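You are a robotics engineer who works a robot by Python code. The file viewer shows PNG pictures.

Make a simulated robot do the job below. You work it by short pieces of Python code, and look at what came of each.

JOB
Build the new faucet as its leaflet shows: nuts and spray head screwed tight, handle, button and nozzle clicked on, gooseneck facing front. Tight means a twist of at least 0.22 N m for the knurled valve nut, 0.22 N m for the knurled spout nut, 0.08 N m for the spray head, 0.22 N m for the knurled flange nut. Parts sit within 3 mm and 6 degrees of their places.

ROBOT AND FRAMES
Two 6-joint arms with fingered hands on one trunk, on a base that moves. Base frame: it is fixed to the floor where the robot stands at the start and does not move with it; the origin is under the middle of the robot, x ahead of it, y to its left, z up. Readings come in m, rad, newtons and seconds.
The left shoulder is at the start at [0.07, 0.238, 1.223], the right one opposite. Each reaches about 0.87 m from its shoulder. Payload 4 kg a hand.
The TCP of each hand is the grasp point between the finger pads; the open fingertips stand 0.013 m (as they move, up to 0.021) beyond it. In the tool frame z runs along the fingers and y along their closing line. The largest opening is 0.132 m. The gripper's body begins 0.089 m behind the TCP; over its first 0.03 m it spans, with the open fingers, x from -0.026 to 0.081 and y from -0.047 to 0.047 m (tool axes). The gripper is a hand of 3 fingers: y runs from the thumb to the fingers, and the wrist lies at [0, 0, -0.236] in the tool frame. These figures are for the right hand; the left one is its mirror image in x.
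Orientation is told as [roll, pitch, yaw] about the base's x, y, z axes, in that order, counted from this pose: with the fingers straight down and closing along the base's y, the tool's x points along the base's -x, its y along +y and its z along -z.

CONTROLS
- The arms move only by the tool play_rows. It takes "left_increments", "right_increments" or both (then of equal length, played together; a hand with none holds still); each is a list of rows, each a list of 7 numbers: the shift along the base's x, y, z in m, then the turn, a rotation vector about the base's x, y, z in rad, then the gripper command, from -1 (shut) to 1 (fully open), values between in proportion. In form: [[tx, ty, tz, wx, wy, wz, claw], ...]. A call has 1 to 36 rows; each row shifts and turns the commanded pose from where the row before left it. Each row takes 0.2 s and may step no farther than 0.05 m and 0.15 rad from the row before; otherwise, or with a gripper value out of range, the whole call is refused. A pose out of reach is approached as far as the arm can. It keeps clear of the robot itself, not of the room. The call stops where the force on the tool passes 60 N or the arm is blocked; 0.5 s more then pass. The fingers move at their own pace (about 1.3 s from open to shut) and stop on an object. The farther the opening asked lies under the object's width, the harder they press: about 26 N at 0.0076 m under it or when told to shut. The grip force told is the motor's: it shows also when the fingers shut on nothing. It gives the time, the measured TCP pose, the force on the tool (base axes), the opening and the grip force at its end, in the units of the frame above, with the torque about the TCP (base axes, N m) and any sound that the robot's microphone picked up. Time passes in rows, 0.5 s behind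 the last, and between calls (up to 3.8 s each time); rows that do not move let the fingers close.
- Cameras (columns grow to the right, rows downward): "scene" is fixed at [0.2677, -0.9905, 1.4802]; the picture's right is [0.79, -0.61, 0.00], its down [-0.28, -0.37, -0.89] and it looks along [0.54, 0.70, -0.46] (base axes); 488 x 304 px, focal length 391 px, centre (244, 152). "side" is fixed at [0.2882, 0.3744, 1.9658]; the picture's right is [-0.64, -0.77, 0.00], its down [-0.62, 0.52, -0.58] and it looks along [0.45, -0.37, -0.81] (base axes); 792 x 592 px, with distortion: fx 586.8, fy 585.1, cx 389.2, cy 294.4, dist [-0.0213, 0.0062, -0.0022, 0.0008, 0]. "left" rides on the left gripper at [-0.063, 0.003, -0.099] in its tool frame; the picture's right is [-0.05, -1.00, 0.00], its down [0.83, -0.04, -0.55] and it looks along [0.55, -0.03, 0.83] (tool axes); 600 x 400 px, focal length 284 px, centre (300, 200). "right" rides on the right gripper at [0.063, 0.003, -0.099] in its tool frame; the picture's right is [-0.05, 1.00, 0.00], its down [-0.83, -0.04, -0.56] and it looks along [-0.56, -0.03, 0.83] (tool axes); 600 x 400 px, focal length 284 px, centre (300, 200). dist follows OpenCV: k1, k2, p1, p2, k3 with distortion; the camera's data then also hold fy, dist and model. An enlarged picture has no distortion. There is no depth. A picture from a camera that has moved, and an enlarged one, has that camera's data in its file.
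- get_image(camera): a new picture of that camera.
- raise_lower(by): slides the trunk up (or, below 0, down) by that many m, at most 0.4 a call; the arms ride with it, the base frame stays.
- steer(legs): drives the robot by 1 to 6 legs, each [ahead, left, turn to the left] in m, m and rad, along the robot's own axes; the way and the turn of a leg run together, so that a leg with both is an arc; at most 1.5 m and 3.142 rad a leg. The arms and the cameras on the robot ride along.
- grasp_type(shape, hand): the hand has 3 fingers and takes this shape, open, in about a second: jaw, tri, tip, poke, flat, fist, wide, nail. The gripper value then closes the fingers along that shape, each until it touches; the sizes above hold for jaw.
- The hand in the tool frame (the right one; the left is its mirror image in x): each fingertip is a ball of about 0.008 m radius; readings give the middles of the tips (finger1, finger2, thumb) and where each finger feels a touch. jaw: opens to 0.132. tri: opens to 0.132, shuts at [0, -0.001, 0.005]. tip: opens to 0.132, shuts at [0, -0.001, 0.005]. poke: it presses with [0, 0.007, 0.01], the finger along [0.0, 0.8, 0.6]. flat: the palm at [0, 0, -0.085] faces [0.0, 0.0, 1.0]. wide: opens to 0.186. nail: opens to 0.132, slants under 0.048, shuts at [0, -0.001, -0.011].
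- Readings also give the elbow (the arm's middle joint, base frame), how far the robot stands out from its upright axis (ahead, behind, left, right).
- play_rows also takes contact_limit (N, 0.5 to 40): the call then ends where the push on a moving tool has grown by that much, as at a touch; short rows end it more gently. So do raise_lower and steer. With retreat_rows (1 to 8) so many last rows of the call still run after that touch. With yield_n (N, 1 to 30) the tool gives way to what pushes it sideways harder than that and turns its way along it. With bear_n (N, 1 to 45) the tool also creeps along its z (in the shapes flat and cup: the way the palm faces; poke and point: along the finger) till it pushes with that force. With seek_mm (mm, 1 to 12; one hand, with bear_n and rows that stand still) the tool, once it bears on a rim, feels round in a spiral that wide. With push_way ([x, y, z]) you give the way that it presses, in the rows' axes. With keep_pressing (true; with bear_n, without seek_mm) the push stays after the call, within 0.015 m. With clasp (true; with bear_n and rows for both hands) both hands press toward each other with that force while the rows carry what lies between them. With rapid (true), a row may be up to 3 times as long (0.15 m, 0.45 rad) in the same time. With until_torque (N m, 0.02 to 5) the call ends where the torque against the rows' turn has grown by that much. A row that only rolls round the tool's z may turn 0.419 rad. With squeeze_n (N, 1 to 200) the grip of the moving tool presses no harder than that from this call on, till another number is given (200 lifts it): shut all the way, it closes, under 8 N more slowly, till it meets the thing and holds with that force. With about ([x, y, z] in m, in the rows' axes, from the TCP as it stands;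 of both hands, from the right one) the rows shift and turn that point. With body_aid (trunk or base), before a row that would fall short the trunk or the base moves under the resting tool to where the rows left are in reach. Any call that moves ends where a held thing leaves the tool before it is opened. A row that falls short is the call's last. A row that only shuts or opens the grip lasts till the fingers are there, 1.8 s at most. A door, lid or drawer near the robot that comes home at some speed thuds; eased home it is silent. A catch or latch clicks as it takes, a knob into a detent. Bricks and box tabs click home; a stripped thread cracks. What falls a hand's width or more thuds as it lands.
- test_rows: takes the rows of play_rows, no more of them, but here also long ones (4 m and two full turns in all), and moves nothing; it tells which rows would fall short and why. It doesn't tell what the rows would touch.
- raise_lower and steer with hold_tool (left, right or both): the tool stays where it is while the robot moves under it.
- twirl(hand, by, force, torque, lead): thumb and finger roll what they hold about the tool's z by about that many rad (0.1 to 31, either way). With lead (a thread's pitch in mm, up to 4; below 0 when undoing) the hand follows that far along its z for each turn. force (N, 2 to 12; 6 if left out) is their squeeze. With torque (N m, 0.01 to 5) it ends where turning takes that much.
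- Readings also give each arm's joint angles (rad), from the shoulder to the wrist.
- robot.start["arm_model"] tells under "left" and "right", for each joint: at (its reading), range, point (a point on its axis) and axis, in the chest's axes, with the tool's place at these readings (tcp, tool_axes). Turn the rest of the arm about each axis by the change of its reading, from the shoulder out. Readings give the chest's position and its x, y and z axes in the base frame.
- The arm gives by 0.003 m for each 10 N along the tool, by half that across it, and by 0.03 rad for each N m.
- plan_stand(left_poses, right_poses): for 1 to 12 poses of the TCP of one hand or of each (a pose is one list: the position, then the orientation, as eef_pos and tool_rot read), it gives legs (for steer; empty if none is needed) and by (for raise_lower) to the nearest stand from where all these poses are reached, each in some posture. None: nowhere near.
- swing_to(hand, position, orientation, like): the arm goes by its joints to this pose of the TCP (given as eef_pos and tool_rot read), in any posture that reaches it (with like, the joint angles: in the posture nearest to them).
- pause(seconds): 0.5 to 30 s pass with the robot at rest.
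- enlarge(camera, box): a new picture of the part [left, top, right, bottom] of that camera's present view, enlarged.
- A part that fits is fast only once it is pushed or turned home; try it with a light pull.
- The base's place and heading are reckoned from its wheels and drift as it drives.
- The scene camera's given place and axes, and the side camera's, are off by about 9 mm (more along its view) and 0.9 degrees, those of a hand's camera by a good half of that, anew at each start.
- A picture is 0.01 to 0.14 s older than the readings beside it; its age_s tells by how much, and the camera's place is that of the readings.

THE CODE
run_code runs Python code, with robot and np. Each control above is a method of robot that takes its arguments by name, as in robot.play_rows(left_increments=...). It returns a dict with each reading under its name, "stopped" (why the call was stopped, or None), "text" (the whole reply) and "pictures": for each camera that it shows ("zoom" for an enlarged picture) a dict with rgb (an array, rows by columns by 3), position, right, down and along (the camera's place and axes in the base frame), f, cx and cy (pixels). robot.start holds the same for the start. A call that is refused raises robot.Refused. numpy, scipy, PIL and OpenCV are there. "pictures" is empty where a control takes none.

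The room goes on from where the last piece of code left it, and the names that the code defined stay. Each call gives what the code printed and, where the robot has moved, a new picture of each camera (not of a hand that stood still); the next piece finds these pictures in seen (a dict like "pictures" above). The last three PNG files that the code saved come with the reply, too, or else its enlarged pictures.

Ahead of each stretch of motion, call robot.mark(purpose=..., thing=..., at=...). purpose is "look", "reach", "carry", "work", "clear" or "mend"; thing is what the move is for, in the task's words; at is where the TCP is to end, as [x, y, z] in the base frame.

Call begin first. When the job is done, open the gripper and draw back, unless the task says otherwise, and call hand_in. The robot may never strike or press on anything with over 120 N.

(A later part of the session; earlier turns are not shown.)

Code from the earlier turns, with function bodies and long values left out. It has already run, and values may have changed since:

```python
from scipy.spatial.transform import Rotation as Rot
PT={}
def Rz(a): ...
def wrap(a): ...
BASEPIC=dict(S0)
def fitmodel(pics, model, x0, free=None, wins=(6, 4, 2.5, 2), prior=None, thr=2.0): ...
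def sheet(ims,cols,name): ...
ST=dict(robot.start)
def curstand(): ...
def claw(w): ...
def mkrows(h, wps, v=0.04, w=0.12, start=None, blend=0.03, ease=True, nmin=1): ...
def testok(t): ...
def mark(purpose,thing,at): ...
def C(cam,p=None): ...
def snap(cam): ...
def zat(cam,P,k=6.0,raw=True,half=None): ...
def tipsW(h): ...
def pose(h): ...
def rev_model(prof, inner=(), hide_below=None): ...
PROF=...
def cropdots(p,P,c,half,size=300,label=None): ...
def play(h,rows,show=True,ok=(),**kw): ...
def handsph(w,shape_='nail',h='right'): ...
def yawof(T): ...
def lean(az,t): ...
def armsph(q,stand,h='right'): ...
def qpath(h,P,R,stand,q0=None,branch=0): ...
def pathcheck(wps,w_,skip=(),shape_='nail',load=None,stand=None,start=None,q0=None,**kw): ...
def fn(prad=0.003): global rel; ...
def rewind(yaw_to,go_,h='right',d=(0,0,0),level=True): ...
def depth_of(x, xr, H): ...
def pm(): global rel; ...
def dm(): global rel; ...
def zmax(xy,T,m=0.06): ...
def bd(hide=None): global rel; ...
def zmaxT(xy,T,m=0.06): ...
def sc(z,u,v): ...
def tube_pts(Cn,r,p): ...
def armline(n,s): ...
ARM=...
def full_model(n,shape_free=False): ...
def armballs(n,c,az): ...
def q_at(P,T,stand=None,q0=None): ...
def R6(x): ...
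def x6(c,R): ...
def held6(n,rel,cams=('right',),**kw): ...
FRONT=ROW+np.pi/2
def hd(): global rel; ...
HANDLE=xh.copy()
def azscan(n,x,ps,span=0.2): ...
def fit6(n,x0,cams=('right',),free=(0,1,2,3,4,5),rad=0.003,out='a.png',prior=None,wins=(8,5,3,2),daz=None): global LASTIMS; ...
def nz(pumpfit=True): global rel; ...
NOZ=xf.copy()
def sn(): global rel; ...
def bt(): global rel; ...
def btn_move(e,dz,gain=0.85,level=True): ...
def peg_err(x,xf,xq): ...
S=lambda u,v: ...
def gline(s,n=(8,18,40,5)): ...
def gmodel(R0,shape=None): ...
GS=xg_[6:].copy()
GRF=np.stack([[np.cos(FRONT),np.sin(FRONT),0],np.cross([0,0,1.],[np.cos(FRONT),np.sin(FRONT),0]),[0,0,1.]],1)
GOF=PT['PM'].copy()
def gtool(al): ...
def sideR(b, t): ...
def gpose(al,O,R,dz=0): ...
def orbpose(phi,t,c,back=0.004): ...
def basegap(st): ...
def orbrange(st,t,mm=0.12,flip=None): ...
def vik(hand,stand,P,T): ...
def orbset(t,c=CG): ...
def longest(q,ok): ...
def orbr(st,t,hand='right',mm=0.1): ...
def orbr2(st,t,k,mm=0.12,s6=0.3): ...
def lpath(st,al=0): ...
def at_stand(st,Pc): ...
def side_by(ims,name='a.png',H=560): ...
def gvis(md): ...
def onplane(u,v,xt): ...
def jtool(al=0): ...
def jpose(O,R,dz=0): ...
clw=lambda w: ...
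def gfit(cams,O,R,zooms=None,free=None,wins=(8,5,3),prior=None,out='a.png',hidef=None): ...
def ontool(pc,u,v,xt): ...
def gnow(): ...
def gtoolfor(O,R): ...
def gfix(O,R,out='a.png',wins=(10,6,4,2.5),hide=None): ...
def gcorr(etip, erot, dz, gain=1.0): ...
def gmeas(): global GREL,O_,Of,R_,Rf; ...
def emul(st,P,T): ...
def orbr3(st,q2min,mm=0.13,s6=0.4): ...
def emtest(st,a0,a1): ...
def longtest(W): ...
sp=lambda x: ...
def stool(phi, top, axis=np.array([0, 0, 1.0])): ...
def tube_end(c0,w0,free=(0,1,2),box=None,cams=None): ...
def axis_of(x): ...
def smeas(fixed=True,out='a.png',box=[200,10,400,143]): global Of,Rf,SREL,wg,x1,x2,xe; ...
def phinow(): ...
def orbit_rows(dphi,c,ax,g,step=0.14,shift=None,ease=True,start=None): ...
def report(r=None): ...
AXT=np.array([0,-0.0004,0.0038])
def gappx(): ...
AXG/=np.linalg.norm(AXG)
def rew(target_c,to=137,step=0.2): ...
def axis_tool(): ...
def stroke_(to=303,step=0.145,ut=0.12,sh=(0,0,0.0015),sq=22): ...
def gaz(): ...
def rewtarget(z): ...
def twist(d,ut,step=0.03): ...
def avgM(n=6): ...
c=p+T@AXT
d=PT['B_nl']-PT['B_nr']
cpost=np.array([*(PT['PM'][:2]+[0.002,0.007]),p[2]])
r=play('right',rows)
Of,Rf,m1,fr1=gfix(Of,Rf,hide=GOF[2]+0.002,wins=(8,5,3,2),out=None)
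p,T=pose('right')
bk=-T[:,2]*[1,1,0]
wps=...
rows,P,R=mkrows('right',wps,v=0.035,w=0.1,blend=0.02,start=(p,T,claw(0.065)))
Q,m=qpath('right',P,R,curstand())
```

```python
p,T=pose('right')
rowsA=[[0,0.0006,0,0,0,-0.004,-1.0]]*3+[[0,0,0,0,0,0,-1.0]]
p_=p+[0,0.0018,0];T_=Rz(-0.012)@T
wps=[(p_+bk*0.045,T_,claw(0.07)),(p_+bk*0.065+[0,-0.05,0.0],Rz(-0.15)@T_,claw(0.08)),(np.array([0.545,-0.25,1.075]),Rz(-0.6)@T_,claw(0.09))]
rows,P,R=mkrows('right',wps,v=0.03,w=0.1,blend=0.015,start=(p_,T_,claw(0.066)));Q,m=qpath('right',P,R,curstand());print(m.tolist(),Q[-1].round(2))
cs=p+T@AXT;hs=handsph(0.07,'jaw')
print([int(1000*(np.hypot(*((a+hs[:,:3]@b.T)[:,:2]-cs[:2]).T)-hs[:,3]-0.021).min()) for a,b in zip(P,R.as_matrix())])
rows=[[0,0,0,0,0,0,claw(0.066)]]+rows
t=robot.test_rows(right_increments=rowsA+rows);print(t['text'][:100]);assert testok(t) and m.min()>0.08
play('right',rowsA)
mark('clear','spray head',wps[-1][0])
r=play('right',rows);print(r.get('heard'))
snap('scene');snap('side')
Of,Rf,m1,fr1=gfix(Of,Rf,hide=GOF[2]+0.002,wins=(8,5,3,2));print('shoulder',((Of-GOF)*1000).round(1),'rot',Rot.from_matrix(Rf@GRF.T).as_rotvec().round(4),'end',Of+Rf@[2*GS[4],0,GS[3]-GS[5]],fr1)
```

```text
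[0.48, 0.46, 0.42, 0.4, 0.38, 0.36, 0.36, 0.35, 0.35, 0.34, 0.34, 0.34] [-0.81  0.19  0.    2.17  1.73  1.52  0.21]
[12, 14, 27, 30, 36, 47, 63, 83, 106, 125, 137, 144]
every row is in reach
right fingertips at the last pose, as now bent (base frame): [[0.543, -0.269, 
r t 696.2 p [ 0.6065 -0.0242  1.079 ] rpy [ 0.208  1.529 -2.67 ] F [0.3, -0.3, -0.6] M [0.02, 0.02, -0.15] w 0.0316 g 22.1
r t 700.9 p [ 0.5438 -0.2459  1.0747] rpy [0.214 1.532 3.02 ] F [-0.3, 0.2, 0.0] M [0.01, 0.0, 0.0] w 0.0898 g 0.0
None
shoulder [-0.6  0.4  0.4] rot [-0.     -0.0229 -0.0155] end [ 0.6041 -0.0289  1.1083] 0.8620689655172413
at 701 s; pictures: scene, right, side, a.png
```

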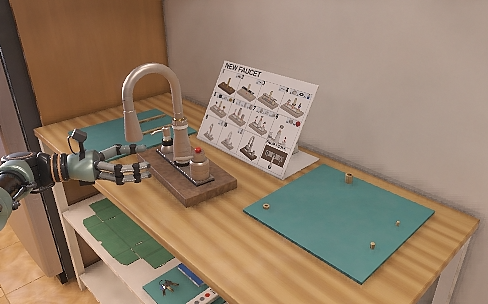

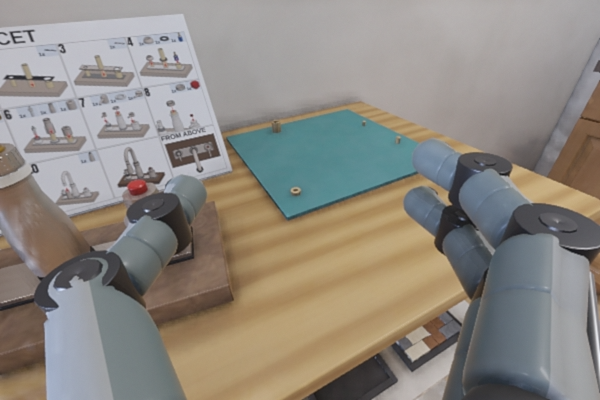

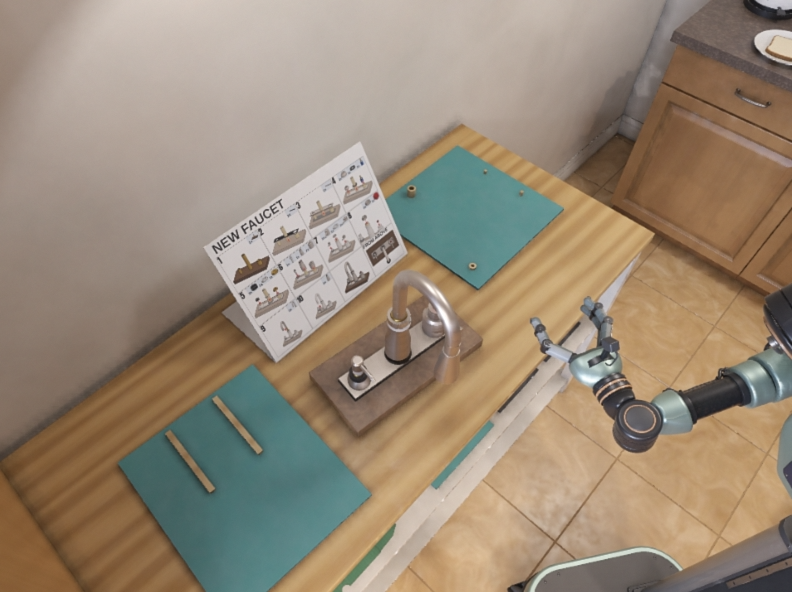

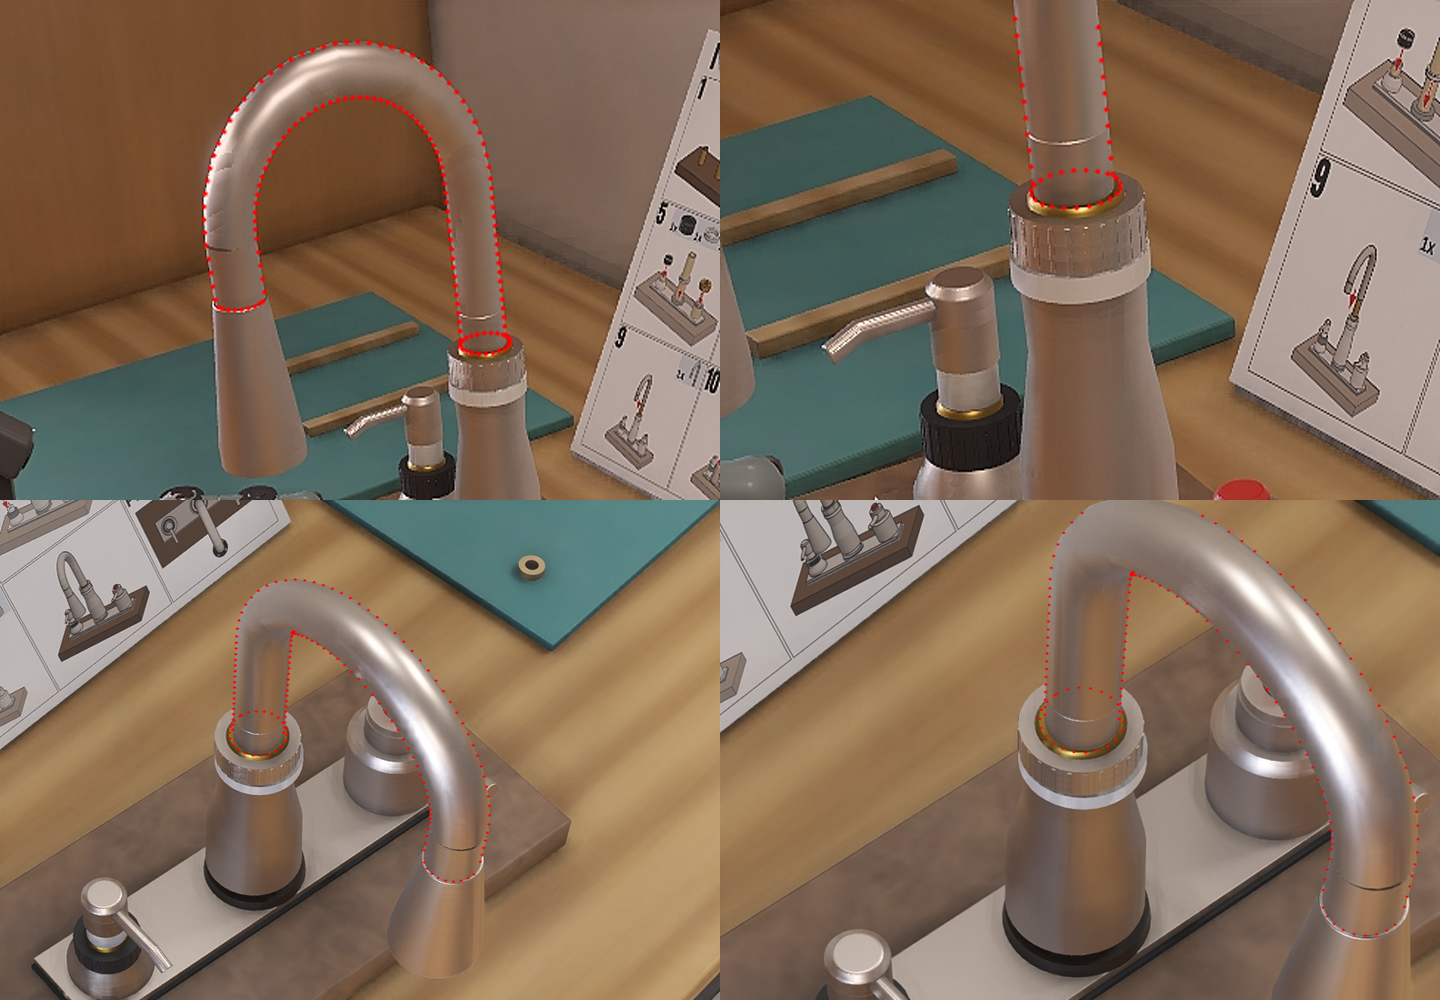

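```python
snap('scene');snap('side');snap('right')
Ef=Of+Rf@[2*GS[4],0,GS[3]-GS[5]];wg=Rot.from_matrix(Rf@GRF.T).as_rotvec()[:2]
ps=[C(zat(c,Ef+[0,0,-.04],half=.06)) for c in('scene','side')]
md=gvis(rev_model(PROF['spray'][:3]));xs,m,fr=fitmodel(ps,md,[*(Ef-Rf[:,2]*.0853),*wg],wins=(5,3,2))
print('spray shoulder - tube end',((xs[:3]+axis_of(xs)*.0853-Ef)*1000).round(1),'tilt vs tube',(xs[3:5]-wg).round(3),fr)
z3=zat('side',PT['PM']+[-.03,0,-.02],half=.17);z4=zat('scene',PT['PM']+[-.04,0,0],half=.19)
side_by([z3['rgb'],z4['rgb']],'a.png',620)
s0=robot.start['pictures'];side_by([s0['side']['rgb'],BASEPIC['side']['rgb']],'b.png',592)
```

```text
spray shoulder - tube end [-0.2 -0.3  0.4] tilt vs tube [0.002 0.003] 0.8286852589641435
at 701 s; pictures: a.png, b.png
```

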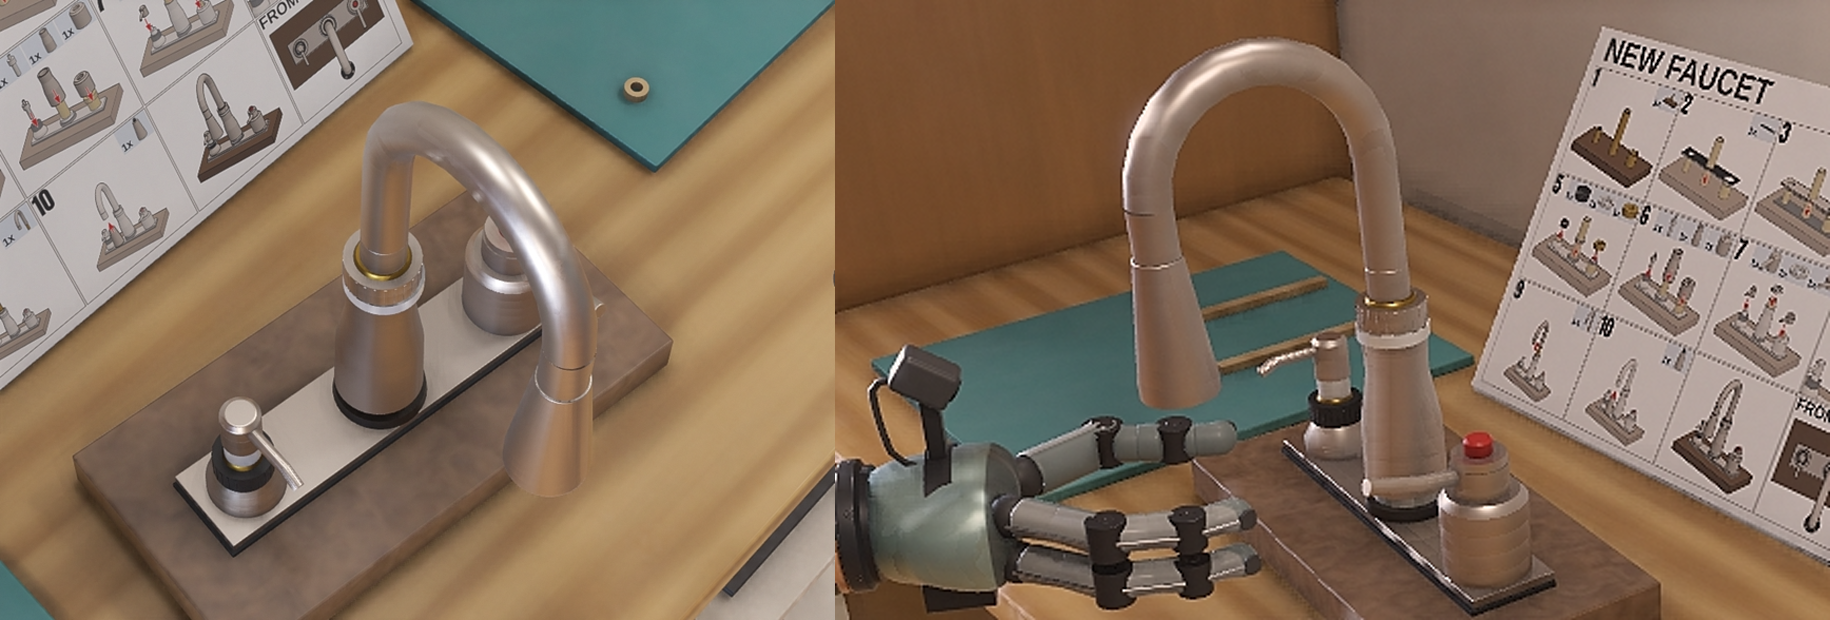

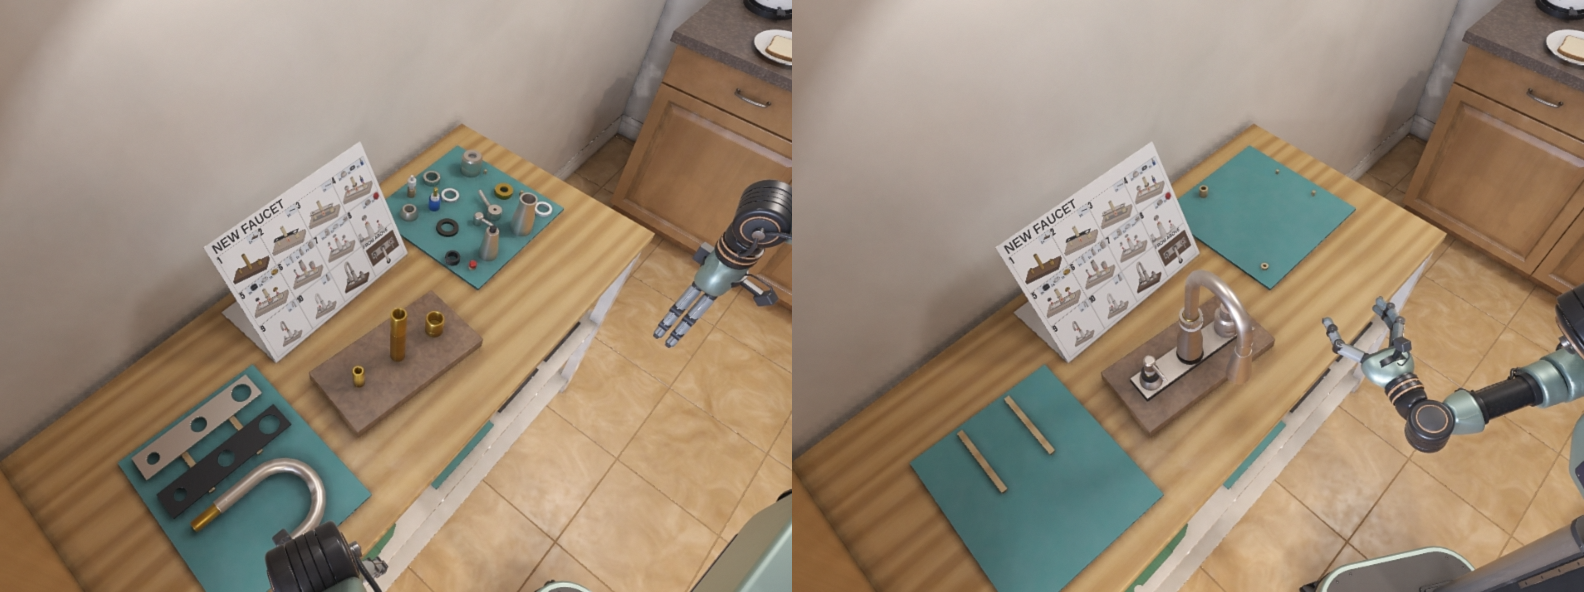

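```python
xn=fit6('noz',NOZ,('side','scene'),free=(5,),rad=0,out=None);i1=LASTIMS
xhd=fit6('handle',HANDLE,('scene','side'),free=(5,),rad=0,out=None);sheet(i1+LASTIMS,4,'a.png')
print('nozzle off front %.1f deg, handle %.1f deg'%(np.degrees(wrap(xn[5]-FRONT)),np.degrees(wrap(xhd[5]-FRONT))))
print('right hand to spray head %.3f m'%np.linalg.norm(tipsW('right')[:,:2]-Ef[:2],axis=1).min(),ST['right_width'],ST['left_width'])
```

```text
noz side+scene [ 0.7464  0.0692  0.9589  0.0012  0.0106 -3.0026] fit 0.50
  handle scene+side [ 0.7445 -0.1348  0.9587 -0.0004 -0.0088 -3.148 ] fit 0.75
nozzle off front 8.6 deg, handle 0.2 deg
right hand to spray head 0.172 m 0.0898 0.0597
at 701 s; pictures: a.png
```

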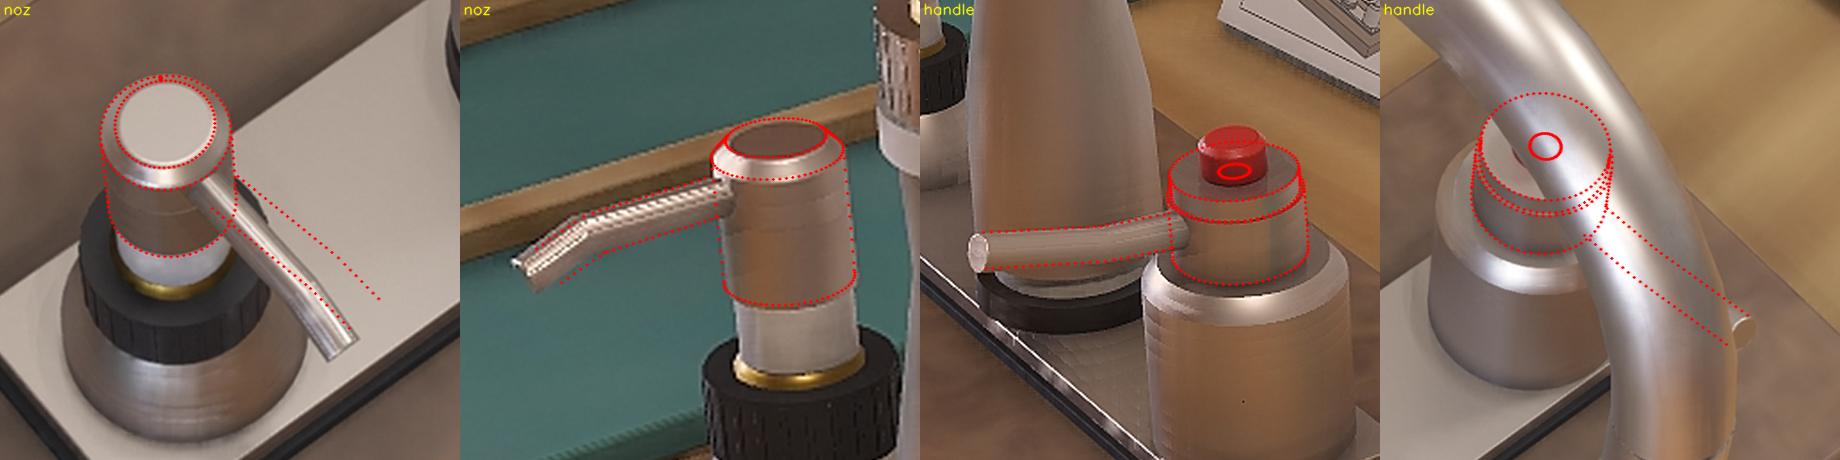

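```python
L=ARM['noz']['knots'][-1];ctr=NOZ[:3]+Rz(FRONT)@[L*0.35,0,0.015]
pz=zat('side',ctr,raw=False,half=L*0.8);ims=[]
for a in(-3,-1,1,3):
    x=np.array(NOZ,float);x[5]=FRONT+np.radians(a);md=full_model('noz');ims.append(cropdots(pz,md(x,pz)[0],ctr,L*0.75,470,'%+d deg'%a))
sheet(ims,4,'a.png');print(np.degrees(wrap(NOZ[5]-FRONT)))
```

```text
0.24320806552802485
at 701 s; pictures: a.png
```

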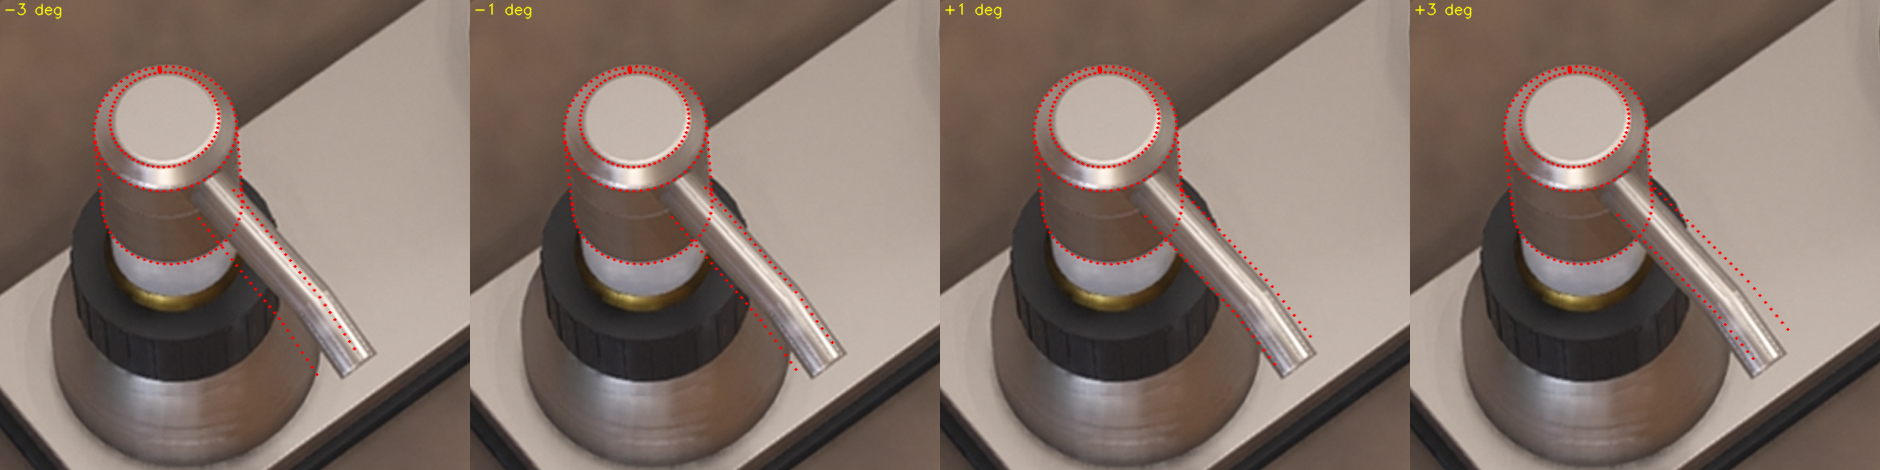

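Request:
hand_in()

```text
Handed in.
```

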